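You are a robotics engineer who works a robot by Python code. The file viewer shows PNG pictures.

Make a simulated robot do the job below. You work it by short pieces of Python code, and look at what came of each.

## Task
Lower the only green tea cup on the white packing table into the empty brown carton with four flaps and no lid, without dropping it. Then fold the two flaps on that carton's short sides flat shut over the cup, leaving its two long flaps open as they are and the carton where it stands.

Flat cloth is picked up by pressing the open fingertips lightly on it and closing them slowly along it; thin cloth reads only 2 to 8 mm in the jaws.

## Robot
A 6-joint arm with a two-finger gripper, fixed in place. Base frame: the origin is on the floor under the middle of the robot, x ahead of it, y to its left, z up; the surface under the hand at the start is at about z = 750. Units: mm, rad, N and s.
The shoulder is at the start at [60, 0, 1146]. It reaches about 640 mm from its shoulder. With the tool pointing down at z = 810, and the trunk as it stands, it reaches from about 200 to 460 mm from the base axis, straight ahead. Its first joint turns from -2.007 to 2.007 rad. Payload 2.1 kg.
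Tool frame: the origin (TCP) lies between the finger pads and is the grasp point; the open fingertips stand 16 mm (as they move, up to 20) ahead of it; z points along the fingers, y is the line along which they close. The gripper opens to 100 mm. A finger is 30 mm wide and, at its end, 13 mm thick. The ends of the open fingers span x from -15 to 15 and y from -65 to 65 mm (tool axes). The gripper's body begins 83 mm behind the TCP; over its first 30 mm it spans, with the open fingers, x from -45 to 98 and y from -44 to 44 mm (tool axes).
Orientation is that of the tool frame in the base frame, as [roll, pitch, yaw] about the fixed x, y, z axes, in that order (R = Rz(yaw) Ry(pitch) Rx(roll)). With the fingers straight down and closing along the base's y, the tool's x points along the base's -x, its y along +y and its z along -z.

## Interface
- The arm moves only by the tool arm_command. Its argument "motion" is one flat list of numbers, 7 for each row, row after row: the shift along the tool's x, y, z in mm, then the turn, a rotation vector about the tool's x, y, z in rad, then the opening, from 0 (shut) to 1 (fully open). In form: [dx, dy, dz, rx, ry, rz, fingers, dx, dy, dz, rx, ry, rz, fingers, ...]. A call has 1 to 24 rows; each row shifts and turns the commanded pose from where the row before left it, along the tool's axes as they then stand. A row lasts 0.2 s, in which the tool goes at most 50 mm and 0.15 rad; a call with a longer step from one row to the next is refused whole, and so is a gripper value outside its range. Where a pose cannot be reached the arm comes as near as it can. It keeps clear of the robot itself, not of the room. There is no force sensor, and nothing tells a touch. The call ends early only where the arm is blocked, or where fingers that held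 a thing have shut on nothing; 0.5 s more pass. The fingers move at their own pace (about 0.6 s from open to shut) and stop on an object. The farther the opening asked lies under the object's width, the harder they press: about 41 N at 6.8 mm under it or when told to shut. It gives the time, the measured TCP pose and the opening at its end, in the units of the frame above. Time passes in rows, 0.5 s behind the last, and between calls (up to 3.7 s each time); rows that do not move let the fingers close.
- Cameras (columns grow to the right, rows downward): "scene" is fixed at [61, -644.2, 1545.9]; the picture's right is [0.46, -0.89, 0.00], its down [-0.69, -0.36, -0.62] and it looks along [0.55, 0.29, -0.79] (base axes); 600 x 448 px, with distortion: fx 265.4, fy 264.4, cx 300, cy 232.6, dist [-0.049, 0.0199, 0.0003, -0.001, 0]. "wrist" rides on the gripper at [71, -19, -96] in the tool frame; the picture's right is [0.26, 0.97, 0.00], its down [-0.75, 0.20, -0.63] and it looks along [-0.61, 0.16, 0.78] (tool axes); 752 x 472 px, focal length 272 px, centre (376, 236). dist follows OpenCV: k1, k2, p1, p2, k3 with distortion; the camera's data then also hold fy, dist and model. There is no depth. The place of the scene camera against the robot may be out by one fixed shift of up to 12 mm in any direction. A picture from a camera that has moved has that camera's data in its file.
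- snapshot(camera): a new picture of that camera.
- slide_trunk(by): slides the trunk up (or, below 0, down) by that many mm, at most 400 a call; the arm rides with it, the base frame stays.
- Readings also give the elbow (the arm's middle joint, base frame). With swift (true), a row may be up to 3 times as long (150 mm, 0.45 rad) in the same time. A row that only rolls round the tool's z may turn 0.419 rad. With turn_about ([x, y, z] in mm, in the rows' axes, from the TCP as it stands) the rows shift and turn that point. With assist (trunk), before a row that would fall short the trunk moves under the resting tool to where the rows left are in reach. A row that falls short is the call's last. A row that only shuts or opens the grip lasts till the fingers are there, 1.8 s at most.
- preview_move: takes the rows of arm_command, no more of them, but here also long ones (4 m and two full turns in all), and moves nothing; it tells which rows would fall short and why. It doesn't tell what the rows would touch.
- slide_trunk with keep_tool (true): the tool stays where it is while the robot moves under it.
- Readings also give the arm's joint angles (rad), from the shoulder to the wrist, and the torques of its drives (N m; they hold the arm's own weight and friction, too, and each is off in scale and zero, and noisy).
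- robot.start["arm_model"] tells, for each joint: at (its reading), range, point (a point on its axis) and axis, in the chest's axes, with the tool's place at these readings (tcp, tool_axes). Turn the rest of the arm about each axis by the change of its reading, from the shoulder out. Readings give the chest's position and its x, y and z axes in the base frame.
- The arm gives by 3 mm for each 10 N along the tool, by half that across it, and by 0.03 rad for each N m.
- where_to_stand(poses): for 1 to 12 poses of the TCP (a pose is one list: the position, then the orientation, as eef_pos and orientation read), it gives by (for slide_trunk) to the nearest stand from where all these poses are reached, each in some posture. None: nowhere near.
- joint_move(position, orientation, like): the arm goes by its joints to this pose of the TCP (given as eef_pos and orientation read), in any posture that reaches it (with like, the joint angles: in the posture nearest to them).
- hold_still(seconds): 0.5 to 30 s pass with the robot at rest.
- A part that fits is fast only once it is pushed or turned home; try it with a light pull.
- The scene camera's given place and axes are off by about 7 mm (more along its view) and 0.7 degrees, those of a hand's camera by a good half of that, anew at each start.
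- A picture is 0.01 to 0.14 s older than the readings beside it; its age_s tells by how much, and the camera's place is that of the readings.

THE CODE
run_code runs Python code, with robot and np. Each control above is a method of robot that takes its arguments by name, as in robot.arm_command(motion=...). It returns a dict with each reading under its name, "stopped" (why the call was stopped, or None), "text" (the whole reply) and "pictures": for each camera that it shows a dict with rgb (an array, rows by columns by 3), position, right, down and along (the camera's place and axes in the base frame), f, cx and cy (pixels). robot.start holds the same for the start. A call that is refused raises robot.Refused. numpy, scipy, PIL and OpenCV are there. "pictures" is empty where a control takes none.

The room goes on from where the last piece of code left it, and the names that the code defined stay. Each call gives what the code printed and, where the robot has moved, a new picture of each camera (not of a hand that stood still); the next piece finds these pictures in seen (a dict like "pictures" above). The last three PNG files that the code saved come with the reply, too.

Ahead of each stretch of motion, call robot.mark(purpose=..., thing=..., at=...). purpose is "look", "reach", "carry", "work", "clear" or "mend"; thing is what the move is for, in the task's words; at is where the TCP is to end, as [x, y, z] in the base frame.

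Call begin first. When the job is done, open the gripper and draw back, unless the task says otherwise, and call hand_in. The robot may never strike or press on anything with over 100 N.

Request:
begin()

```text
The code runs in /workdir/runs/start0.
time: 0.0
eef_pos: [294.9, -143.8, 1101.1]
orientation: [3.141, -0.001, 3.141]
grip_width: 100.0
joint angles: [0.55, 0.208, 0.0, 1.676, 0.0, 1.26, -0.55]
joint torques: [0.29, -3.11, -0.11, -3.38, -0.04, 0.05, 0.02]
elbow: [122.4, -39.8, 1355.0]
trunk travel left (down, up): [-781.0, 209.0]
chest position: [0.5, -0.3, 1145.8]
chest axes: [[1.0, 0.0002, 0.0], [-0.0002, 1.0, -0.0001], [0.0, 0.0001, 1.0]]
at 0 s; pictures: scene, wrist
```

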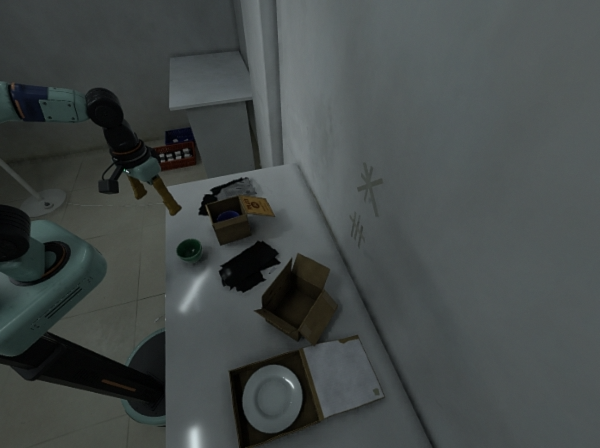

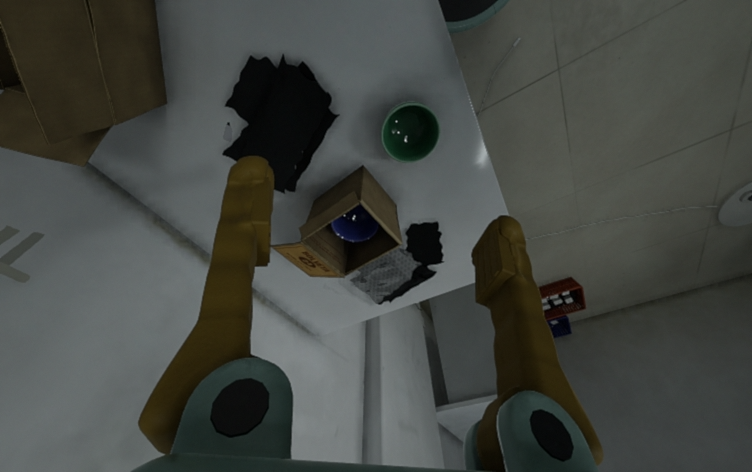

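```python
import numpy as np, cv2
from PIL import Image
s=robot.start
print(s.keys())
for k,v in s.items():
    if k!='pictures': print(k, v)
for c,p in s['pictures'].items():
    print(c,{k:v for k,v in p.items() if k!='rgb'})
def crop(p,box,scale,name,gamma=0.6):
    im=p['rgb'][box[1]:box[3],box[0]:box[2]].astype(np.float32)/255
    im=np.clip(im,0,1)**gamma
    im=cv2.resize(im,None,fx=scale,fy=scale,interpolation=cv2.INTER_CUBIC)
    Image.fromarray((np.clip(im,0,1)*255).astype(np.uint8)).save(name)
crop(s['pictures']['scene'],(160,160,400,400),4,'a.png')
crop(s['pictures']['scene'],(245,240,355,350),9,'b.png',0.5)
crop(s['pictures']['wrist'],(0,0,752,472),2,'c.png')
```

```text
dict_keys(['stopped', 'text', 'time', 'eef_pos', 'orientation', 'grip_width', 'joint angles', 'joint torques', 'elbow', 'trunk travel left (down, up)', 'chest position', 'chest axes', 'pictures', 'arm_model'])
stopped None
text time: 0.0
eef_pos: [294.9, -143.8, 1101.1]
orientation: [3.141, -0.001, 3.141]
grip_width: 100.0
joint angles: [0.55, 0.208, 0.0, 1.676, 0.0, 1.26, -0.55]
joint torques: [0.29, -3.11, -0.11, -3.38, -0.04, 0.05, 0.02]
elbow: [122.4, -39.8, 1355.0]
trunk travel left (down, up): [-781.0, 209.0]
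chest position: [0.5, -0.3, 1145.8]
chest axes: [[1.0, 0.0002, 0.0], [-0.0002, 1.0, -0.0001], [0.0, 0.0001, 1.0]]
time 0.0
eef_pos [294.9, -143.8, 1101.1]
orientation [3.141, -0.001, 3.141]
grip_width 100.0
joint angles [0.55, 0.208, 0.0, 1.676, 0.0, 1.26, -0.55]
joint torques [0.29, -3.11, -0.11, -3.38, -0.04, 0.05, 0.02]
elbow [122.4, -39.8, 1355.0]
trunk travel left (down, up) [-781.0, 209.0]
chest position [0.5, -0.3, 1145.8]
chest axes [[1.0, 0.0002, 0.0], [-0.0002, 1.0, -0.0001], [0.0, 0.0001, 1.0]]
arm_model {'at': [0.54978, 0.20717, 0.0, 1.67499, 0.0, 1.25943, -0.55013], 'range': [[-1.95477, 1.95477], [-0.31416, 2.70526], [0.0, 0.0], [0.03491, 2.56563], [-2.86234, 2.86234], [-2.00713, 2.00713], [-3.00197, 3.00197]], 'point': [[60.0, -0.1, -100.0], [60.0, -0.1, 0.0], [71.5, -7.1, 64.2], [123.3, -38.9, 207.6], [183.5, -75.8, 216.4], [294.8, -144.0, 174.4], [294.8, -144.0, 104.4]], 'axis': [[0.0, 0.0001, -1.0], [0.5225, 0.8526, 0.0001], [0.0, 0.0, 0.0], [0.5225, 0.8526, 0.0001], [0.8117, -0.4974, -0.3063], [0.5225, 0.8526, 0.0], [0.0, 0.0, -1.0]], 'slides': [False, False, False, False, False, False, False], 'tcp': [294.8, -144.0, -45.6], 'tool_axes': [[-1.0, -0.0003, 0.0], [-0.0003, 1.0, 0.0], [0.0, 0.0, -1.0]]}
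scene {'position': array([  61. , -644.2, 1545.9]), 'right': array([ 0.4649, -0.8853,  0.    ]), 'down': array([-0.695 , -0.365 , -0.6195]), 'along': array([ 0.5484,  0.288 , -0.785 ]), 'f': 265.4, 'cx': 300.0, 'cy': 232.6, 'fy': 264.4, 'dist': array([-0.049 ,  0.0199,  0.0003, -0.001 ,  0.    ]), 'model': 'radial', 'age_s': 0.028}
wrist {'position': array([ 224.3, -162.7, 1194.8]), 'right': array([-2.590e-01,  9.659e-01, -7.000e-04]), 'down': array([0.7502, 0.2017, 0.6298]), 'along': array([ 0.6084,  0.1626, -0.7768]), 'f': 271.7, 'cx': 376.0, 'cy': 236.0, 'age_s': 0.027}
at 0 s; pictures: a.png, b.png, c.png
```

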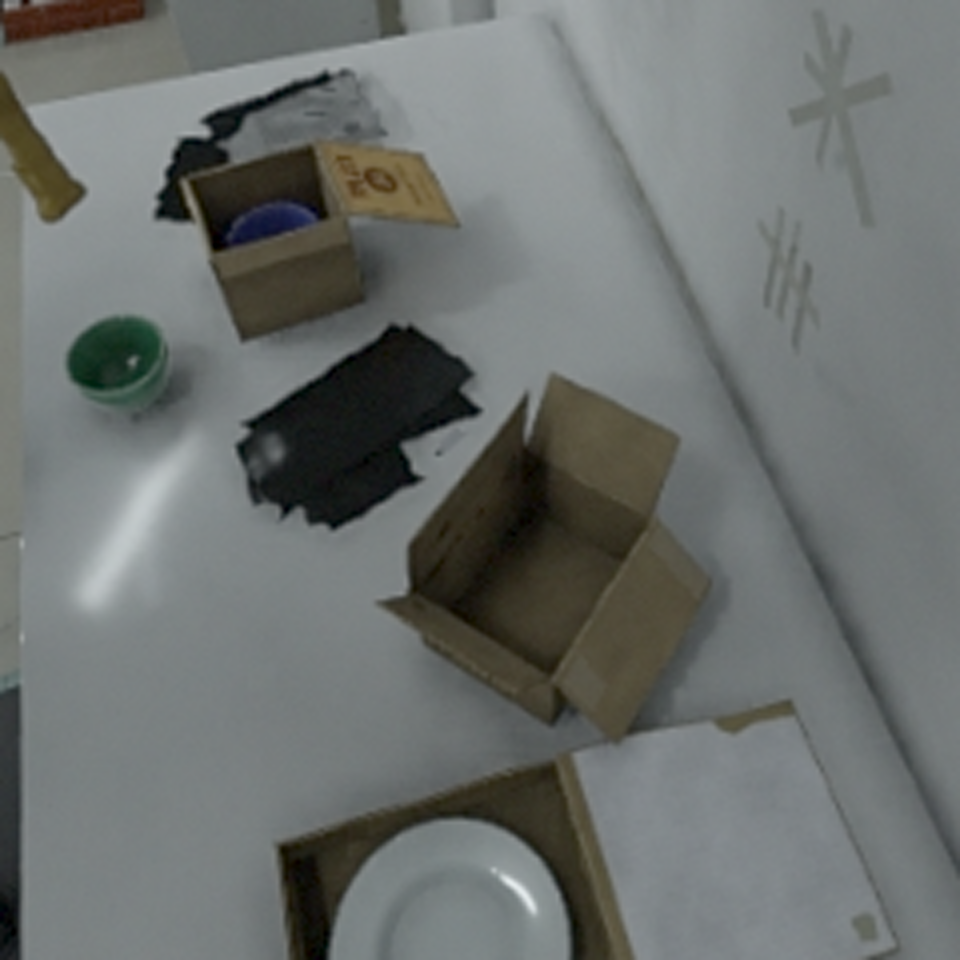

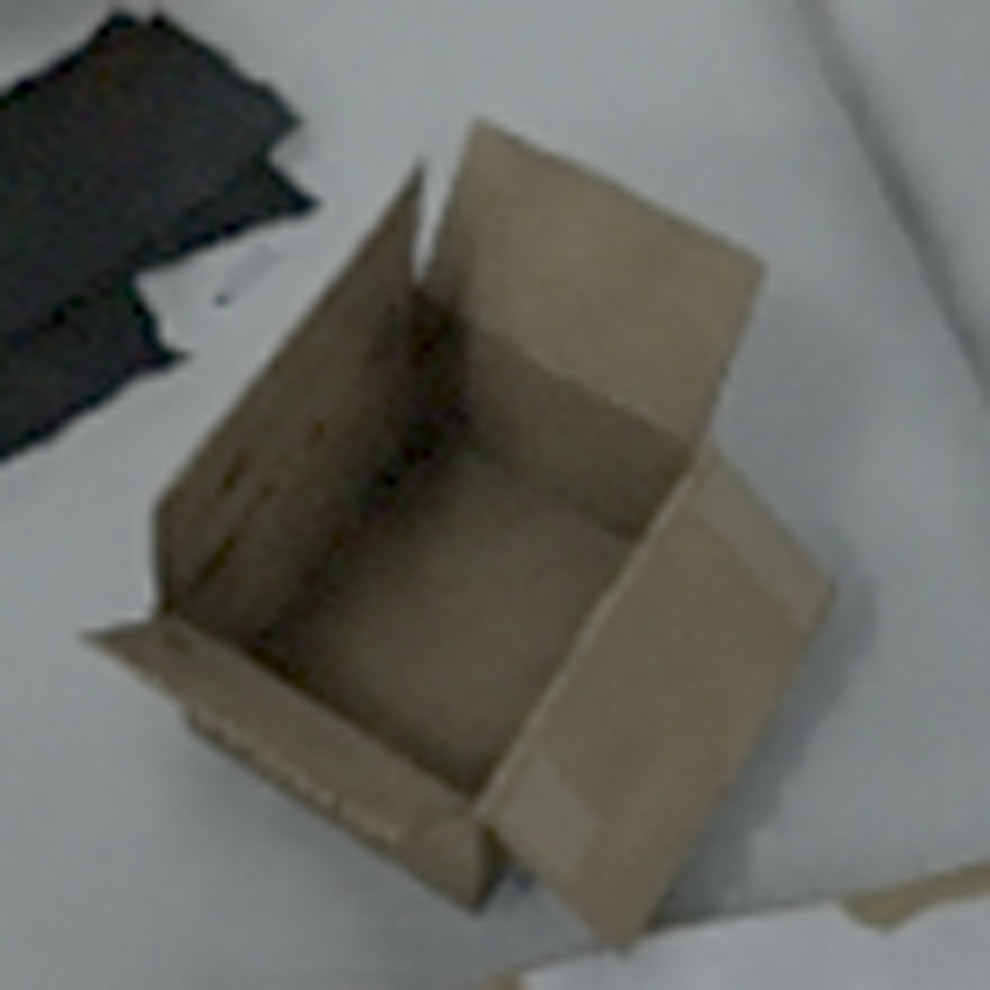

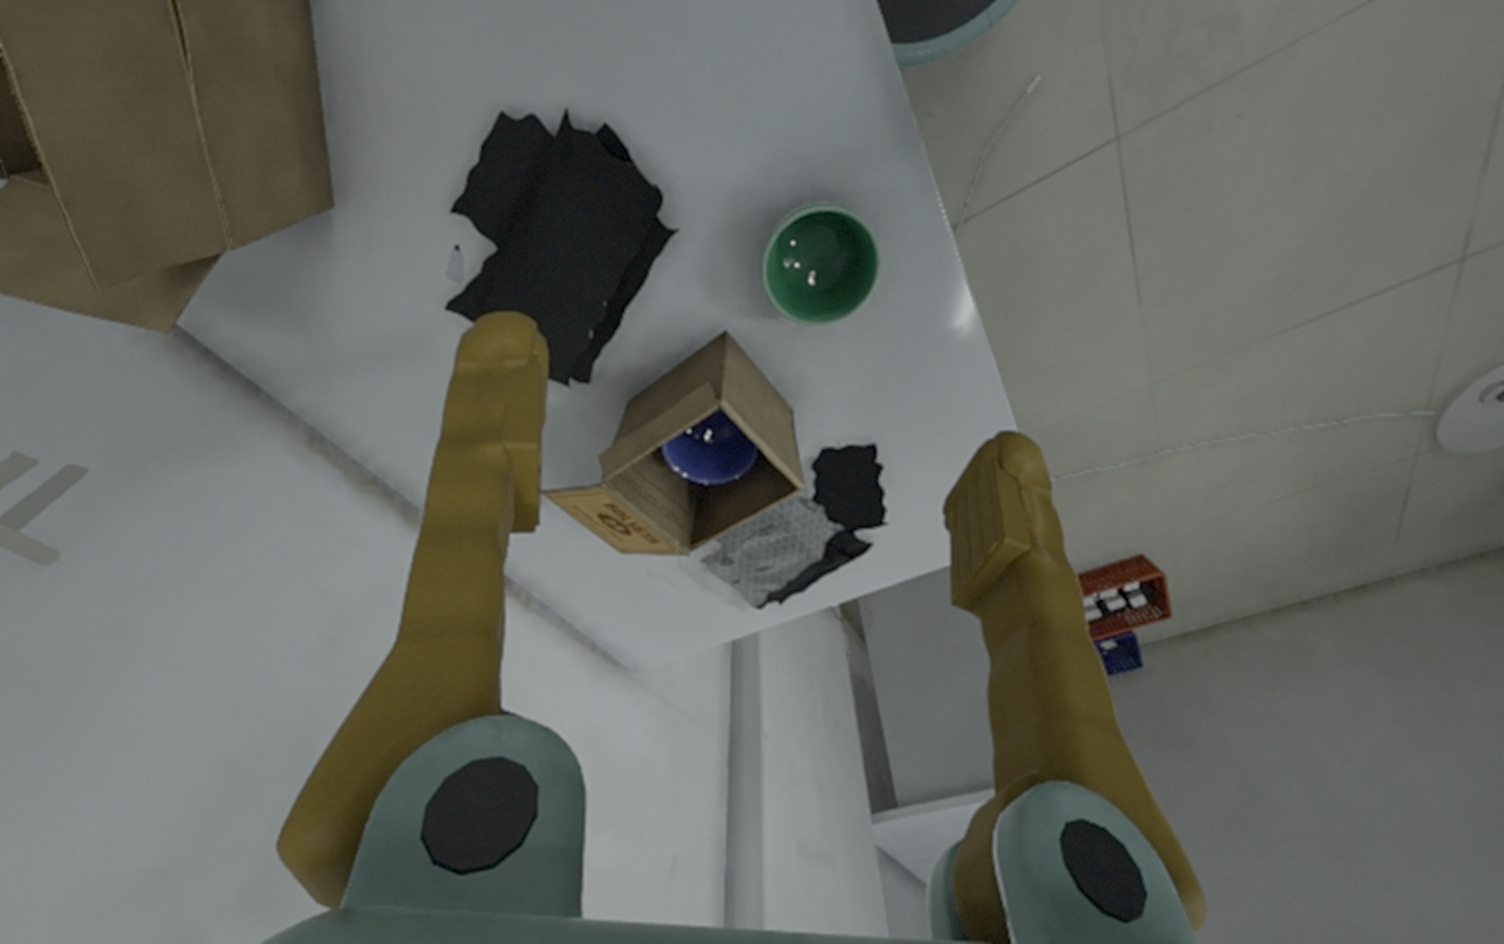

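```python
from scipy.spatial.transform import Rotation as Rot
from scipy.optimize import least_squares
def camR(p): return np.stack([p['right'],p['down'],p['along']],1)
def ray(p,uv):
    uv=np.array(uv,float)
    if 'dist' in p and p['dist'] is not None:
        K=np.array([[p['f'],0,p['cx']],[0,p['fy'],p['cy']],[0,0,1]])
        xy=cv2.undistortPoints(uv.reshape(1,1,2),K,np.array(p['dist'])).ravel()
    else: xy=np.array([(uv[0]-p['cx'])/p['f'],(uv[1]-p['cy'])/p['f']])
    d=camR(p)@np.array([xy[0],xy[1],1]); return np.array(p['position'],float),d/np.linalg.norm(d)
def proj(p,X):
    X=np.atleast_2d(np.array(X,float)); c=(X-p['position'])@camR(p)
    x=c[:,0]/c[:,2];y=c[:,1]/c[:,2]
    if 'dist' in p and p['dist'] is not None:
        k1,k2,p1,p2,k3=p['dist'];r2=x*x+y*y;g=1+k1*r2+k2*r2**2+k3*r2**3
        x,y=x*g+2*p1*x*y+p2*(r2+2*x*x),y*g+p1*(r2+2*y*y)+2*p2*x*y
        return np.stack([x*p['f']+p['cx'],y*p['fy']+p['cy']],1)
    return np.stack([x*p['f']+p['cx'],y*p['f']+p['cy']],1)
def atz(p,uv,z):
    o,d=ray(p,uv); return o+d*(z-o[2])/d[2]
def tri(*obs):
    A=np.zeros((3,3));b=np.zeros(3);rs=[]
    for p,uv in obs:
        o,d=ray(p,uv);M=np.eye(3)-np.outer(d,d);A+=M;b+=M@o;rs.append((o,M))
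    X=np.linalg.solve(A,b); return X.round(1),[round(float(np.linalg.norm(M@(X-o))),1) for o,M in rs]
S0=s['pictures']['scene'];W0=s['pictures']['wrist']
def fa(x,y): return (160+(x+.5)/4-.5,160+(y+.5)/4-.5)
def fb(x,y): return (245+(x+.5)/9-.5,240+(y+.5)/9-.5)
def fc(x,y): return ((x+.5)/2-.5,(y+.5)/2-.5)
print('cup rim centre',tri((S0,fa(118,358)),(W0,fc(821,263))))
print('small box bottom corner',tri((S0,fa(243,339)),(W0,fc(726,332))))
print('small box top corner',tri((S0,fa(181,181)),(W0,fc(803,487))))
print('small box lid corner',tri((S0,fa(459,226)),(W0,fc(543,493))))
print('black tip',tri((S0,fa(481,410)),(W0,fc(446,307))))
print('black tip2',tri((S0,fa(421,480)),(W0,fc(451,210))))
print('table corner',tri((S0,fa(545,15)),(W0,fc(637,670))))
print('long flap far tip',tri((S0,fb(422,157)),(W0,fc(100,288))))
print('hinge corner far left',tri((S0,fb(420,290)),(W0,fc(229,249))))
print('short flap far left tip',tri((S0,fb(477,118)),(W0,fc(168,333))))
print('bottom corner',atz(W0,fc(333,206),750), atz(S0,fb(478,912),750), atz(S0,fb(188,728),750))
crop(W0,(360,80,460,180),9,'a.png',0.5)
crop(S0,(165,225,220,280),16,'b.png',0.5)
crop(W0,(0,0,200,200),5,'c.png',0.5)
```

```text
cup rim centre (array([329. , -88.4, 827.5]), [1.4, 1.4])
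small box bottom corner (array([ 416.8, -134.4,  775.5]), [1.8, 1.8])
small box top corner (array([471.8, -57.5, 888.8]), [3.4, 3.4])
small box lid corner (array([ 587.9, -262. ,  824.8]), [1.2, 1.2])
black tip (array([ 456.7, -358.2,  768.4]), [0.6, 0.6])
black tip2 (array([ 377.3, -348.5,  768. ]), [0.9, 0.9])
table corner (array([ 983.7, -137.5,  751.5]), [1.0, 1.0])
long flap far tip (array([ 398.5, -440.2,  937.6]), [1.2, 1.2])
hinge corner far left (array([ 400. , -437.8,  859.3]), [2.1, 2.1])
short flap far left tip (array([ 433. , -440.7,  914.3]), [0.8, 0.8])
bottom corner [ 404.83171595 -442.24866427  750.        ] [ 258.02085942 -533.23126555  750.        ] [ 265.95098482 -418.03998156  750.        ]
at 0 s; pictures: a.png, b.png, c.png
```

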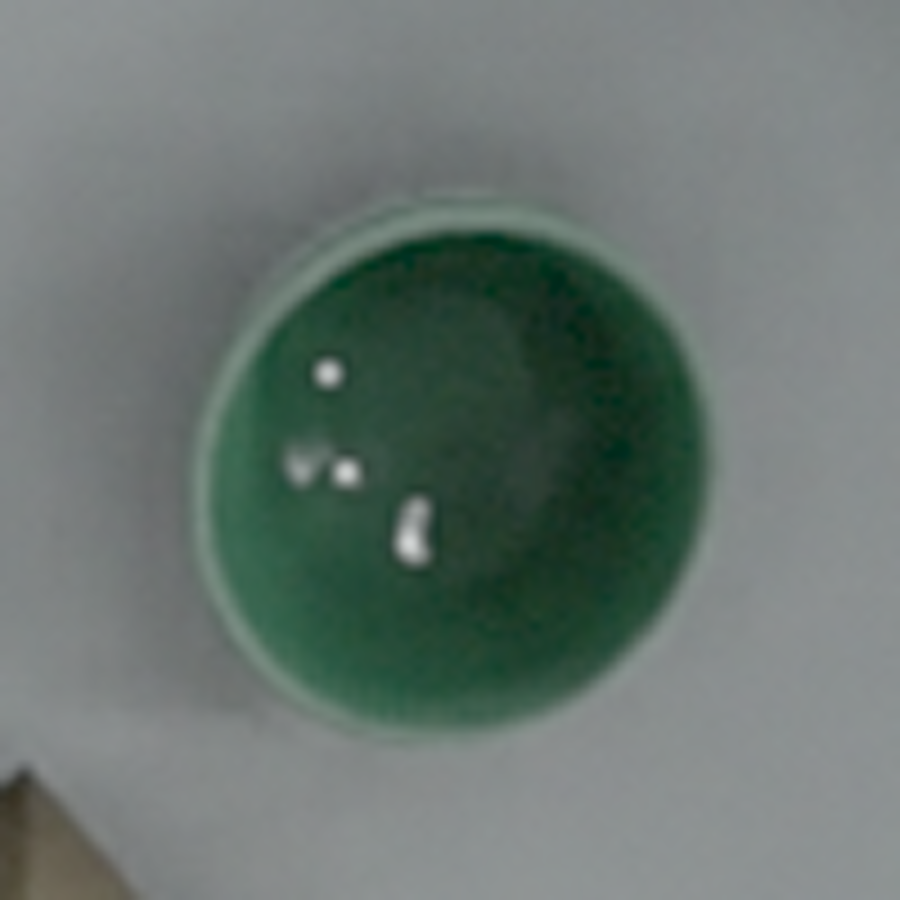

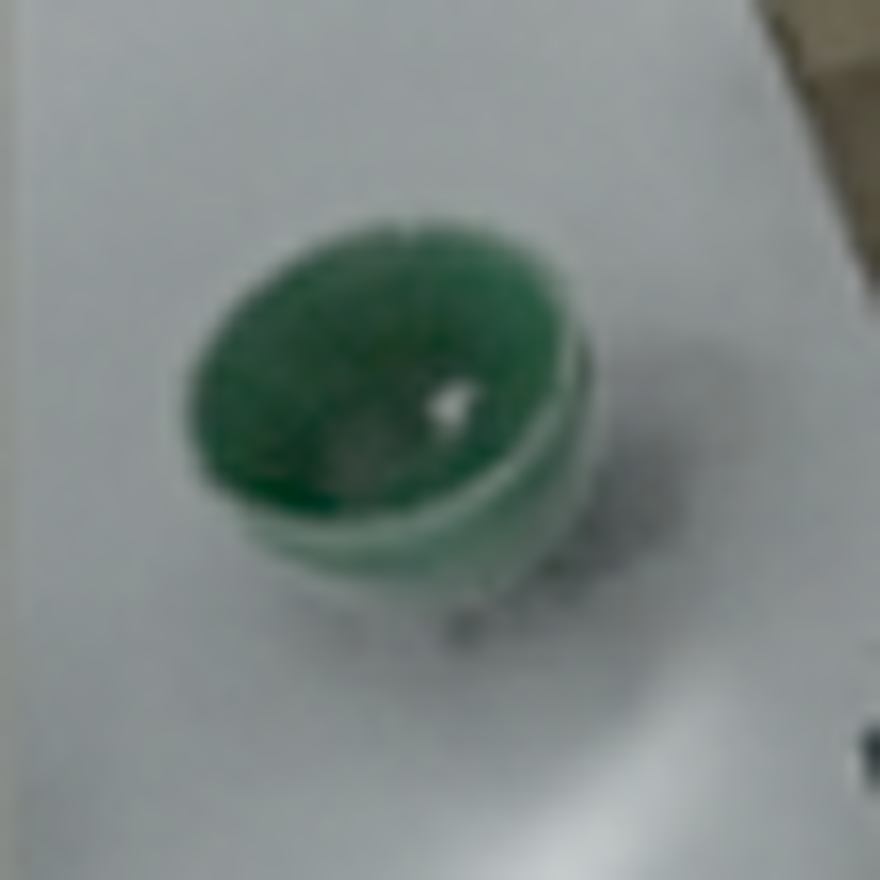

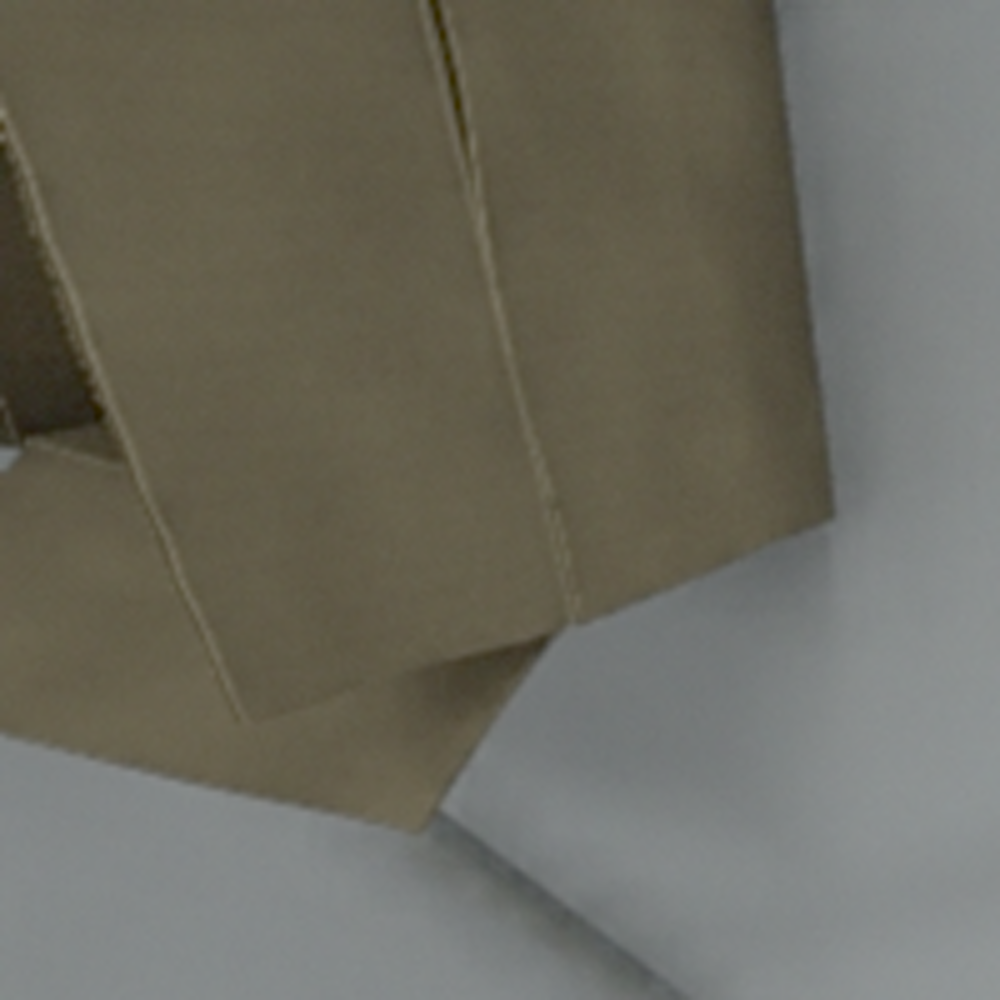

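```python
ims=[robot.snapshot(camera='scene')['pictures']['scene'] for i in range(6)]
S0a=dict(ims[0]);S0a['rgb']=np.mean([i['rgb'].astype(np.float32) for i in ims],0)
print(np.std([i['rgb'].astype(np.float32) for i in ims],0).mean())
ims=[robot.snapshot(camera='wrist')['pictures']['wrist'] for i in range(4)]
W0a=dict(ims[0]);W0a['rgb']=np.mean([i['rgb'].astype(np.float32) for i in ims],0)
from PIL import ImageDraw
def gcrop(p,box,scale,name,gamma=0.55,gain=1.3,step=10,pts=None,lines=None):
    im=p['rgb'][box[1]:box[3],box[0]:box[2]].astype(np.float32)/255
    im=np.clip(im*gain,0,1)**gamma
    im=cv2.resize(im,None,fx=scale,fy=scale,interpolation=cv2.INTER_CUBIC)
    I=Image.fromarray((np.clip(im,0,1)*255).astype(np.uint8));d=ImageDraw.Draw(I)
    T=lambda u,v:((u-box[0]+.5)*scale-.5,(v-box[1]+.5)*scale-.5)
    if step:
        for u in range(-(-box[0]//step)*step,box[2],step):
            x,_=T(u,0);d.line([(x,0),(x,8)],fill=(255,255,0));d.text((x+2,8),str(u),fill=(255,255,0))
        for v in range(-(-box[1]//step)*step,box[3],step):
            _,y=T(0,v);d.line([(0,y),(8,y)],fill=(255,255,0));d.text((10,y-5),str(v),fill=(255,255,0))
    for q in (pts if pts is not None else []):
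        x,y=T(*q);d.ellipse([x-2,y-2,x+2,y+2],fill=(255,0,0))
    for L in (lines if lines is not None else []):
        d.line([T(*q) for q in L],fill=(255,40,40),width=1)
    I.save(name)
gcrop(S0a,(245,240,355,350),10,'a.png',gain=2)
gcrop(S0a,(90,140,200,230),10,'b.png',gain=2)
```

```text
0.66345066
at 0 s; pictures: a.png, b.png
```

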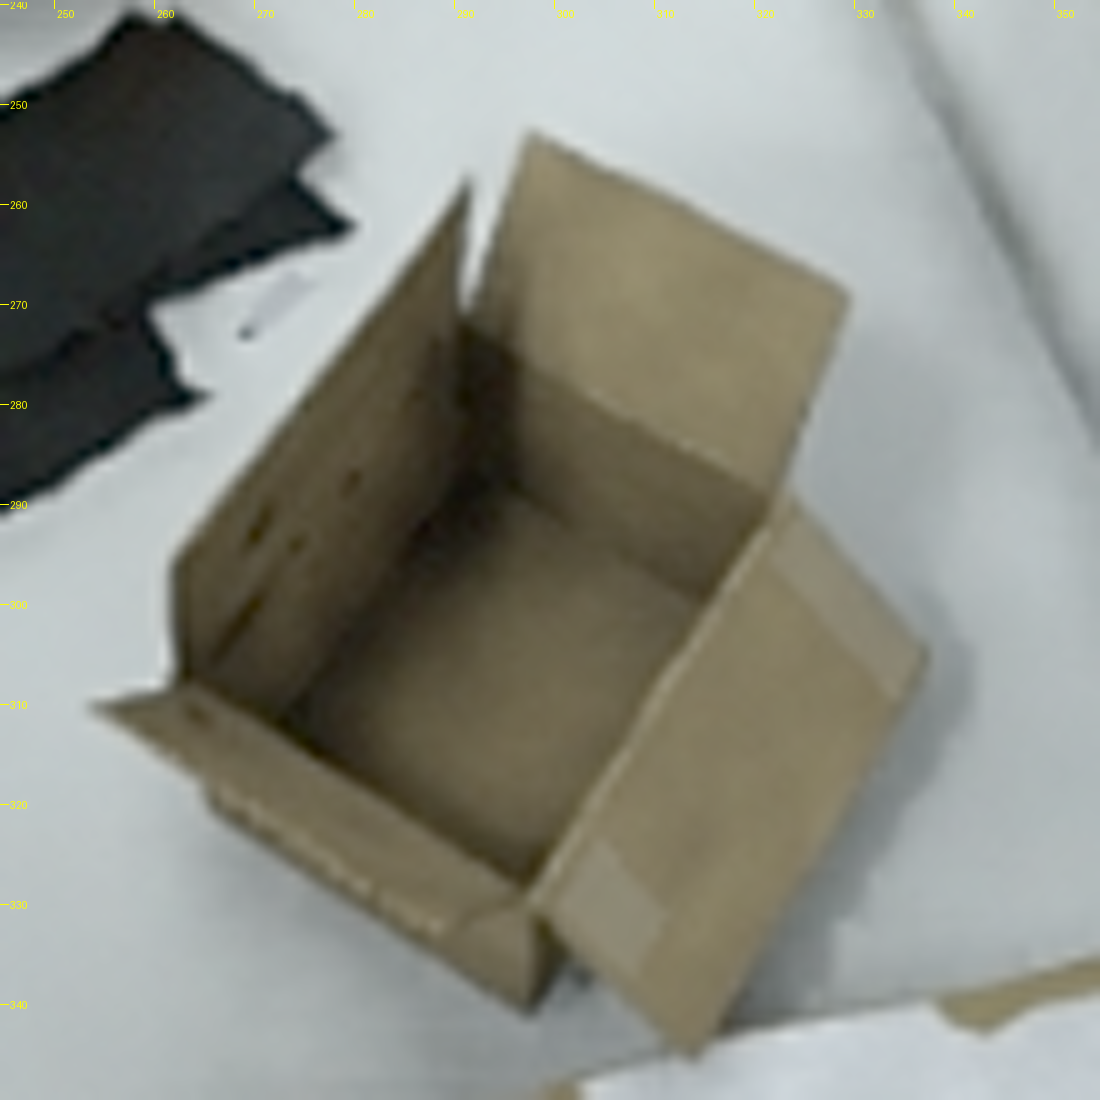

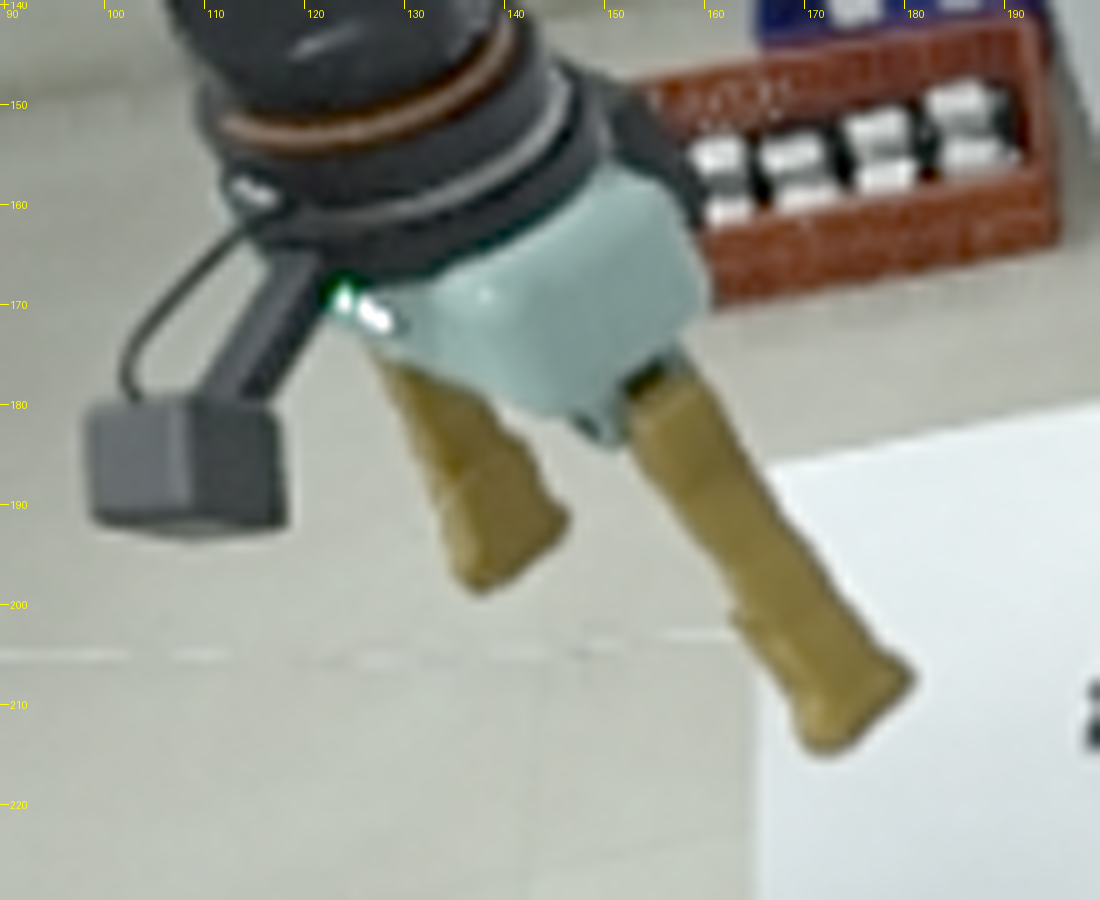

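```python
def RPY(o): return Rot.from_euler('xyz',o).as_matrix()
R0=RPY(s['orientation']);P0=np.array(s['eef_pos'])
for q in [(0,57,16),(0,-57,16),(15,-57,16),(-15,-57,16),(71,-19,-96)]:
    print(q,proj(S0,P0+R0@np.array(q)))
g=lambda x,y:(245+(x+.5)/10-.5,240+(y+.5)/10-.5)
h=lambda x,y:((x+.5)/5-.5,(y+.5)/5-.5)
def carton_pts(c):
    cx,cy,yaw,L,W,H,z0,fs,fl,aN,aF,aL,aR=c
    u=np.array([np.cos(yaw),np.sin(yaw),0]);v=np.array([-np.sin(yaw),np.cos(yaw),0]);z=np.array([0,0,1.])
    C=np.array([cx,cy,z0]);P={}
    for a,sa in (('N',-1),('F',1)):
        for b,sb in (('L',1),('R',-1)):
            P['b'+a+b]=C+sa*L/2*u+sb*W/2*v
            P['t'+a+b]=P['b'+a+b]+H*z
            an=aN if a=='N' else aF
            P['s'+a+b]=P['t'+a+b]+fs*(np.cos(an)*z+np.sin(an)*sa*u)-sb*v*2
            an=aL if b=='L' else aR
            P['l'+a+b]=P['t'+a+b]+fl*(np.cos(an)*z+np.sin(an)*sb*v)-sa*u*1
    return P
def corr(p,e):
    q=dict(p);R=camR(p);R2=R@Rot.from_rotvec(e[3:]).as_matrix()
    q['position']=p['position']+R@e[:3];q['right'],q['down'],q['along']=R2.T
    return q
obsS={'lFL':g(471,173),'lNL':g(171,566),'tNL':g(180,685),'tFL':g(466,316),'sFL':g(529,129),'sFR':g(852,294),'tFR':g(783,492),'lFR':g(930,652),'lNR':g(694,1060),'tNR':g(531,903),'sNL':g(86,708),'sNR':g(445,936),'bNR':g(530,1018),'bNL':g(211,810)}
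obsW={'lFL':h(248,724),'tFL':h(574,626),'bFL':h(834,517),'sFL':h(424,834),'tFR':h(22,442)}
pairs=[(fa(243,339),fc(726,332),0),(fa(181,181),fc(803,487),None),(fa(459,226),fc(543,493),None),(g(358,228),fc(446,307),None),(g(213,397),fc(451,210),None),(g(247,333),fc(457,247),None),(fa(118,358),fc(821,263),None)]
fing=[((0,-57,16),(90+870/10-.45,140+725/10-.45)),((0,57,16),(90+528/10-.45,140+566/10-.45))]
def res(x):
    c=x[:13];eS=x[13:19];eW=x[19:25];X=x[25:].reshape(-1,3)
    S=corr(S0,eS);W=corr(W0,eW);P=carton_pts(c);r=[]
    for k,uv in obsS.items(): r+=list((proj(S,P[k])[0]-uv)/0.5)
    for k,uv in obsW.items(): r+=list((proj(W,P[k])[0]-uv)/1.0)
    for (a,b,z),Y in zip(pairs,X):
        r+=list((proj(S,Y)[0]-a)/0.6)+list((proj(W,Y)[0]-b)/0.8)
        if z is not None: r.append((Y[2]-c[6]-z)/1)
    for q,uv in fing: r+=list((proj(S,P0+R0@np.array(q))[0]-uv)/1.0)
    r+=list(eS[:3]/7)+list(eS[3:]/0.008)+list(eW[:3]/2.5)+list(eW[3:]/0.0045)+[(c[6]-750)/5]
    return np.array(r)
x0=np.r_[[330,-490,-0.15,150,115,95,750,70,70,.6,.6,0,1.2],np.zeros(12),np.concatenate([tri((S0,a),(W0,b))[0] for a,b,z in pairs])]
o=least_squares(res,x0,x_scale='jac')
np.set_printoptions(suppress=True,precision=3,linewidth=160)
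print(o.x[:13],np.degrees(o.x[[2,9,10,11,12]]));print(o.x[13:25]);print(o.x[25:].reshape(-1,3));print(o.fun.round(1))
cov=np.linalg.inv(o.jac.T@o.jac);print(np.sqrt(np.diag(cov))[:13])
for k,v in carton_pts(o.x[:13]).items(): print(k,v.round(0), round(np.hypot(v[0]-60,v[1])))
```

```text
(0, 57, 16) [[145.1587972  200.33917961]]
(0, -57, 16) [[179.05706662 216.11867735]]
(15, -57, 16) [[174.47550087 220.38137838]]
(-15, -57, 16) [[183.52705997 211.96448274]]
(71, -19, -96) [[117.95639284 194.91882573]]
[ 328.695 -492.767   -0.07   138.697  110.378  101.839  750.92    63.919   77.257    0.541    0.557   -0.071    2.39 ] [ -4.001  30.981  31.929  -4.046 136.954]
[ 2.46   5.049  0.325 -0.002  0.005 -0.008 -0.131 -1.194  0.508  0.003 -0.001  0.   ]
[[ 423.894 -133.774  751.028]
 [ 479.283  -54.53   870.833]
 [ 593.853 -266.112  812.812]
 [ 461.727 -365.792  752.85 ]
 [ 381.961 -356.427  751.654]
 [ 408.538 -353.646  752.236]
 [ 333.264  -84.547  802.039]]
[ 0.1  0.6 -0.1  0.5  0.4 -0.6 -0.8 -2.1 -0.1 -0.3  0.7  0.8  0.8 -1.4 -0.7  1.4  0.1  1.4 -0.8 -0.8  0.1 -0.2  0.1  0.3 -0.7 -1.1  1.2  0.7  0.4 -0.4  0.7
 -1.8 -0.5 -0.6 -0.1  0.2 -0.7  1.9  0.2  0.6  0.2  0.2  0.1 -0.   0.2  0.   0.1  0.1 -0.6 -0.  -0.4  0.  -0.1  0.  -0.1 -0.1  0.1 -0.   0.1  0.1 -0.2  0.
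 -0.1 -0.5  0.7 -0.2  0.4 -0.1  0.4  0.2  0.3  0.4  0.7  0.  -0.3  0.6 -1.  -0.1 -0.5  0.2  0.6 -0.3  0.   0.2]
[2.458 3.138 0.006 1.554 1.174 2.045 4.007 1.209 1.259 0.018 0.022 0.012 0.025]
bNL [ 263. -433.  751.] 478
tNL [ 263. -433.  853.] 478
sNL [ 230. -433.  908.] 465
lNL [ 264. -438.  930.] 484
bNR [ 256. -543.  751.] 577
tNR [ 256. -543.  853.] 577
sNR [ 223. -539.  908.] 563
lNR [ 253. -596.  796.] 626
bFL [ 402. -443.  751.] 559
tFL [ 402. -443.  853.] 559
sFL [ 435. -447.  907.] 584
lFL [ 400. -448.  930.] 563
bFR [ 394. -553.  751.] 646
tFR [ 394. -553.  853.] 646
sFR [ 428. -553.  907.] 664
lFR [ 389. -605.  796.] 689
at 0 s; pictures: none, as the robot has not moved
```

```python
fit0=o.x.copy()
Sc=corr(S0a,fit0[13:19]);Wc=corr(W0a,fit0[19:25])
def Rtool(az,lean,roll=0):
    # az: horizontal direction in which the fingers point; roll 0: tool x up/back (camera on upper side is roll=pi)
    z=np.array([np.cos(az)*np.sin(lean),np.sin(az)*np.sin(lean),-np.cos(lean)])
    y=np.array([-np.sin(az),np.cos(az),0]);x=np.cross(y,z)
    return np.stack([x,y,z],1)@Rot.from_rotvec([0,0,roll]).as_matrix()
def eul(R): return list(Rot.from_matrix(R).as_euler('xyz'))
az=np.arctan2(-490,260)
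for r in [400,410,415,418,420,422,424,426,430]:
    d=np.hypot(260,490);lean=np.arcsin((d-r)/220)
    a=robot.where_to_stand(poses=[[320,-490,830]+eul(Rtool(az,lean,0))])
    print(r,round(np.degrees(lean),1),a['text'][:300])
def tool_on_x(uv,x):
    o_,d=ray(W0,uv);o_=R0.T@(o_-P0);d=R0.T@d
    return (o_+d*(x-o_[0])/d[0]).round(1)
print(R0.T@(W0['position']-P0))
gcrop(W0a,(120,140,330,472),3,'a.png',gain=2,step=20)
gcrop(W0a,(440,200,630,472),4,'b.png',gain=2,step=20)
gcrop(S0a,(0,70,200,230),6,'c.png',gain=2,step=10)
```

```text
400 44.7 by: -200.0
410 41.1 by: None
415 39.4 by: None
418 38.4 by: None
420 37.8 by: None
422 37.1 by: None
424 36.5 by: None
426 35.8 by: None
430 34.5 by: None
[ 70.682 -18.886 -93.641]
at 0 s; pictures: scene, wrist, a.png, b.png, c.png
```

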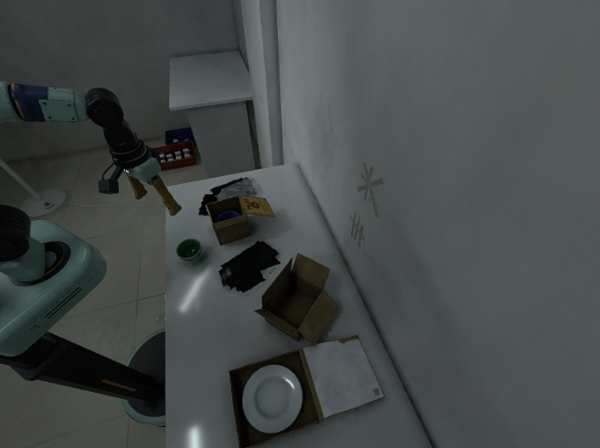

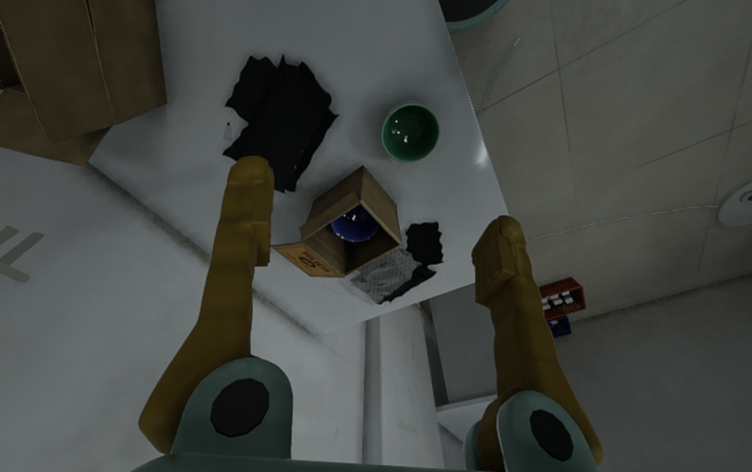

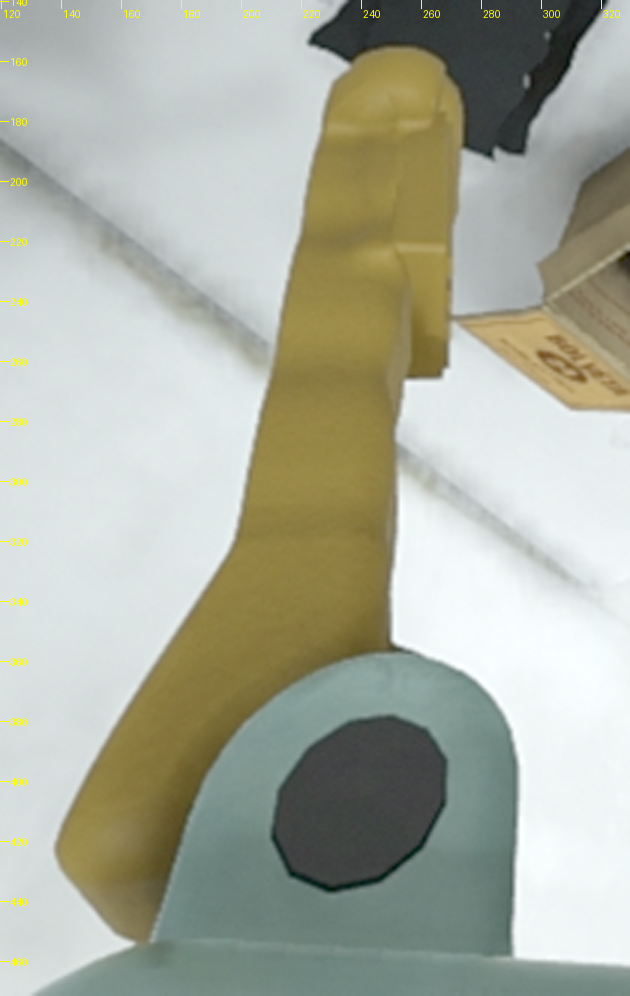

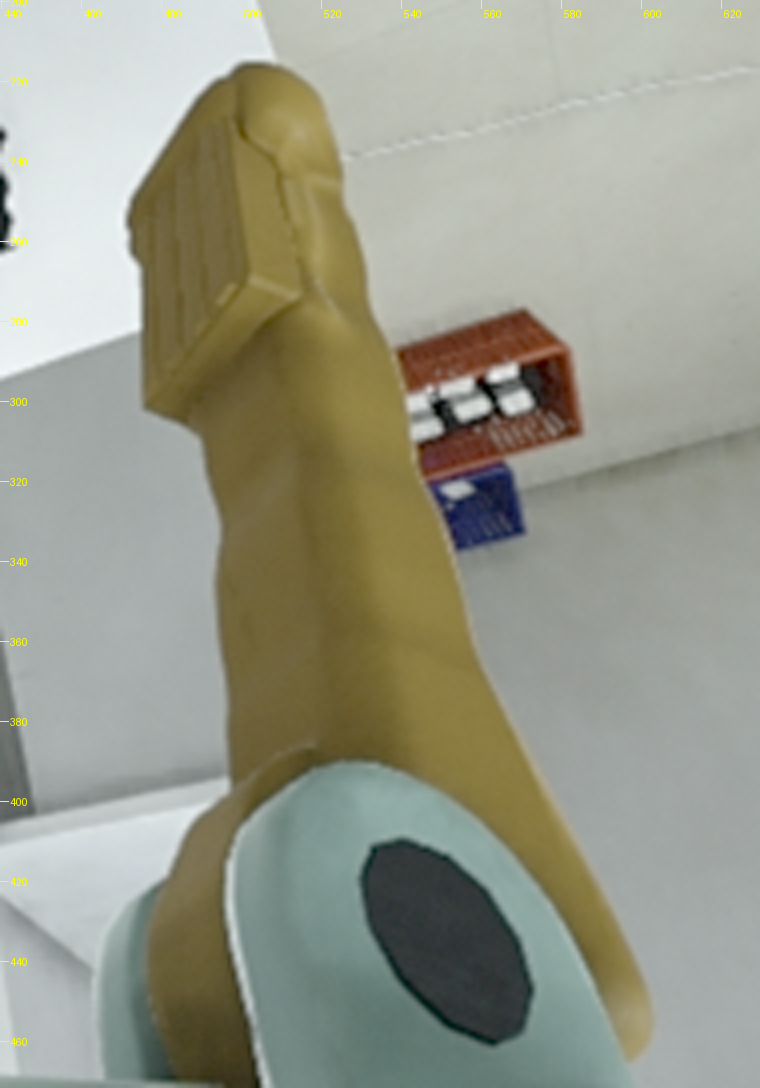

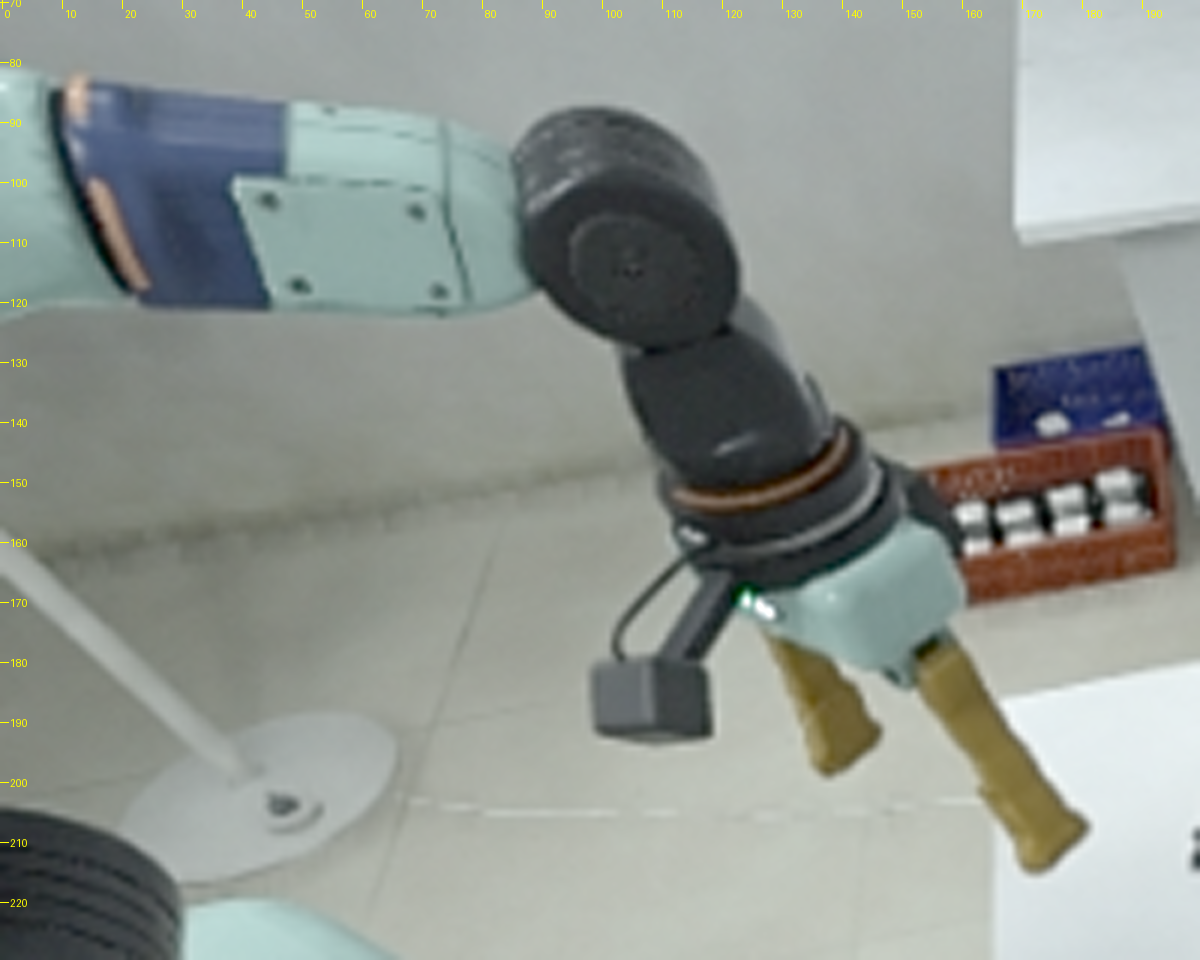

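```python
def row(Pa,Ra,Pb,Rb,g):
    return list(Ra.T@(np.array(Pb)-Pa))+list(Rot.from_matrix(Ra.T@Rb).as_rotvec())+[g]
az=np.radians(-58);lean=np.radians(40)
for r in [395,400,405,410,414,418,421,423,426]:
    Rb=Rtool(az,lean,0);Pb=np.array([60+r*np.cos(az),r*np.sin(az),1146])+220*Rb[:,2]
    a=robot.preview_move(motion=[float(v) for v in row(P0,R0,Pb,Rb,1)])
    print(r,a['text'][:400])
for r in [402,404,406,408]:
    az=np.arctan2(-490,260);d=np.hypot(260,490);lean=np.arcsin((d-r)/220)
    print(r,robot.where_to_stand(poses=[[320,-490,830]+eul(Rtool(az,lean,0))])['text'])
A=lambda x,y:(120+(x+.5)/3-.5,140+(y+.5)/3-.5)
B=lambda x,y:(440+(x+.5)/4-.5,200+(y+.5)/4-.5)
# symmetric points on both fingers give their 3D place
def sym(a,b):
    def f(q): return np.r_[proj(W0,P0+R0@np.array([q[0],-q[1],q[2]]))[0]-a,proj(W0,P0+R0@q)[0]-b]
    r=least_squares(f,[10,40,-30]);return r.x.round(1),r.fun.round(1)
print('pivot',sym(A(360,803),B(446,940)))
print('heel',sym(A(57,848),B(654,1020)))
print('knee',sym(A(236,542),B(478,660)))
print('pad rear +x',sym(A(444,246),B(250,277)))
print('pad rear -x',sym(A(443,376),B(145,406)))
print('pad front +x',sym(A(452,115),B(232,115)))
print('tip',sym(A(400,48),B(265,63)))
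print('tip outer',sym(A(326,128),B(343,180)))
print('ear top',sym(A(392,653),B(345,760)))
```

```text
395 every row is in reach
400 every row is in reach
405 every row is in reach
410 every row is in reach
414 every row is in reach
418 every row is in reach
421 every row is in reach
423 every row is in reach
426 every row is in reach
402 by: None
404 by: None
406 by: None
408 by: None
pivot (array([ 22.1,  26.7, -78.3]), array([ 0.1, -1.2, -0.1,  1.5]))
heel (array([ 18.4,  40.1, -80. ]), array([ 0.2, -2.8, -0.3,  3.7]))
knee (array([ 19. ,  39.9, -63.3]), array([ 0.5, -3.3, -0.6,  4.1]))
pad rear +x (array([ 20.1,  36.4, -32.7]), array([ 0.1, -0.4, -0.1,  0.4]))
pad rear -x (array([  3. ,  36.2, -32.9]), array([ 0.1, -0.6, -0.1,  0.7]))
pad front +x (array([ 21.7,  41.8, -12. ]), array([ 0.2, -1. , -0.3,  1.1]))
tip (array([20.3, 52.3,  2.7]), array([ 0.1, -0.6, -0.2,  0.7]))
tip outer (array([ 19.3,  53.5, -15.8]), array([ 0.4, -1.8, -0.5,  2.2]))
ear top (array([ 18.5,  28.4, -69.2]), array([ 0.1, -1. , -0.2,  1.2]))
at 0 s; pictures: scene, wrist
```

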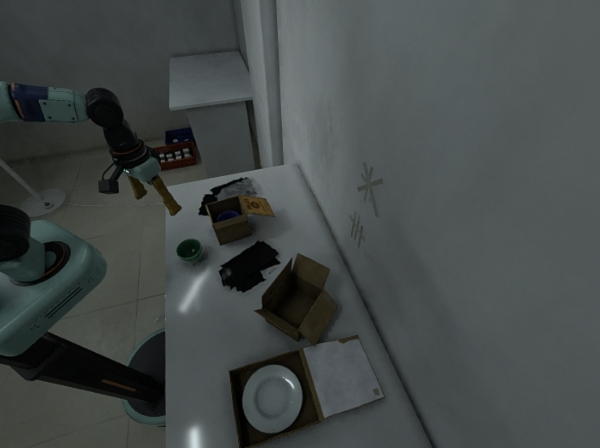

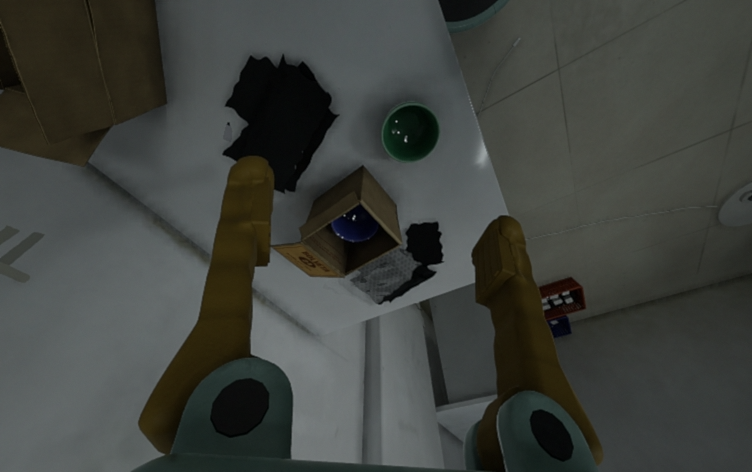

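```python
from scipy.optimize import minimize
import time
def boxpts(xh0,xh1,yh0,yh1,z0,z1,d=5,xc=0,yc=0):
    out=[]
    for t in np.linspace(0,1,max(2,int(abs(z1-z0)/d)+1)):
        xh=xh0+(xh1-xh0)*t;yh=yh0+(yh1-yh0)*t;z=z0+(z1-z0)*t
        for sx in(-1,1):
            for sy in(-1,1): out.append([xc+sx*xh,yc+sy*yh,z])
    return out
from scipy.spatial import ConvexHull
def hull(pts):
    H=ConvexHull(np.array(pts,float));E=np.unique(H.equations.round(5),axis=0);return E
def cyl(r,z0,z1): return [[r*np.cos(a),r*np.sin(a),z] for a in np.arange(12)*np.pi/6 for z in (z0,z1)]
def rbox(xh,yh,c,z0,z1): return [[sx*(xh-a),sy*(yh-b),z] for sx in(-1,1) for sy in(-1,1) for a,b in((0,c),(c,0)) for z in(z0,z1)]
parts={'tip':boxpts(15,13,14,20,17,-3),'fing':boxpts(12,10,20,34,-3,-60),'heel':boxpts(10,10,34,47,-60,-72),'ear':boxpts(13,13,45,43,-72,-84),
 'body':rbox(25,44,7,-83,-115),'fl':cyl(42,-113,-150),'wr':cyl(33,-150,-250),'cam':boxpts(22,22,22,22,-83,-125,xc=77,yc=-23),'con':boxpts(10,10,20,20,-105,-135,xc=-35)}
HULL={k:hull(v) for k,v in parts.items()}
def seg(a,b,d=3): 
    n=int(np.linalg.norm(b-a)/d)+2;return a+(b-a)*np.linspace(0,1,n)[:,None]
def edges(c,which):
    P=carton_pts(c);E=[]
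    D={'rim':[('tNL','tNR'),('tNL','tFL'),('tFL','tFR'),('tNR','tFR')],'L':[('tNL','lNL'),('lNL','lFL'),('lFL','tFL')],'N':[('tNL','sNL'),('sNL','sNR'),('sNR','tNR')],'F':[('tFL','sFL'),('sFL','sFR'),('sFR','tFR')]}
    for w in which:
        for a,b in D[w]: E.append(seg(P[a],P[b]))
    return np.concatenate(E)
def clear(P,R,E,H=None):
    q=(E-P)@R
    return np.array([ (q@h_[:,:3].T+h_[:,3]).max(1).min() for h_ in (H or HULL).values()])
def toC(c,X):
    u=np.array([np.cos(c[2]),np.sin(c[2]),0]);v=np.array([-np.sin(c[2]),np.cos(c[2]),0])
    d=np.atleast_2d(X)-np.array([c[0],c[1],c[6]]);return np.stack([d@u,d@v,d[:,2]],1)
def deepest(c,which,reach=422,n=40,m=1):
    E=edges(c,which);best=None;rng=np.random.default_rng(0)
    tipc=np.array([[sx*15,sy*14,17] for sx in(-1,1) for sy in(-1,1)])
    def pose(x): 
        R=Rtool(x[3]/100,x[4]/100,x[5]/100);return x[:3],R
    def con(x):
        P,R=pose(x);w=P-220*R[:,2];t=toC(c,P+tipc@R.T);ax=toC(c,[P+17*R[:,2],P-100*R[:,2]])
        k=(c[5]-ax[0,2])/(ax[1,2]-ax[0,2]);cr=ax[0]+k*(ax[1]-ax[0])
        return np.r_[clear(P,R,E)-m,reach-np.hypot(w[0]-60,w[1]),c[3]/2-3-abs(t[:,0]),c[4]/2-3-abs(t[:,1]),c[3]/2-abs(cr[0]),c[4]/2-abs(cr[1])]
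    def obj(x):
        P,R=pose(x);return P[2]+17*R[2,2]-15*abs(R[2,0])
    for i in range(n):
        x0=np.array([rng.uniform(280,340),rng.uniform(-530,-470),rng.uniform(840,880),rng.uniform(-110,-40),rng.uniform(60,90),rng.uniform(150,480)])
        r=minimize(obj,x0,constraints={'type':'ineq','fun':con},method='SLSQP',options={'maxiter':60,'eps':1e-2})
        if con(r.x).min()>-0.5 and (best is None or r.fun<best.fun): best=r
    return round(best.fun,1),best.x[:3].round(0),np.degrees(best.x[3:]/100).round(0)
c0=fit0[:13].copy();t=time.time()
print('as is',deepest(c0,['rim','L','N'],n=12),time.time()-t)
print('no near flap',deepest(c0,['rim','L'],n=12))
for a in [15,30,45,60,90]:
    c=c0.copy();c[11]=np.radians(a);print(a,deepest(c,['rim','L'],n=8))
print('no flaps',deepest(c0,['rim'],n=8),time.time()-t)
```

```text
as is (np.float64(463.7), array([ 276., -447.,  452.]), array([-402.,  158., -684.])) 2.916088342666626
no near flap (np.float64(463.7), array([ 276., -447.,  452.]), array([-402.,  158., -684.]))
15 (np.float64(804.0), array([ 301., -522.,  825.]), array([-44.,  50., 153.]))
30 (np.float64(463.7), array([ 276., -447.,  452.]), array([ -42., -922.,   36.]))
45 (np.float64(791.3), array([ 315., -502.,  814.]), array([-48.,  42., 176.]))
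60 (np.float64(788.7), array([ 344., -488.,  810.]), array([-63.,  41., 205.]))
90 (np.float64(786.8), array([ 330., -500.,  809.]), array([-59.,  42., 185.]))
no flaps (np.float64(469.4), array([ 275., -447.,  457.]), array([ 139., -158., -415.])) 14.109586715698242
at 0 s; pictures: none, as the robot has not moved
```

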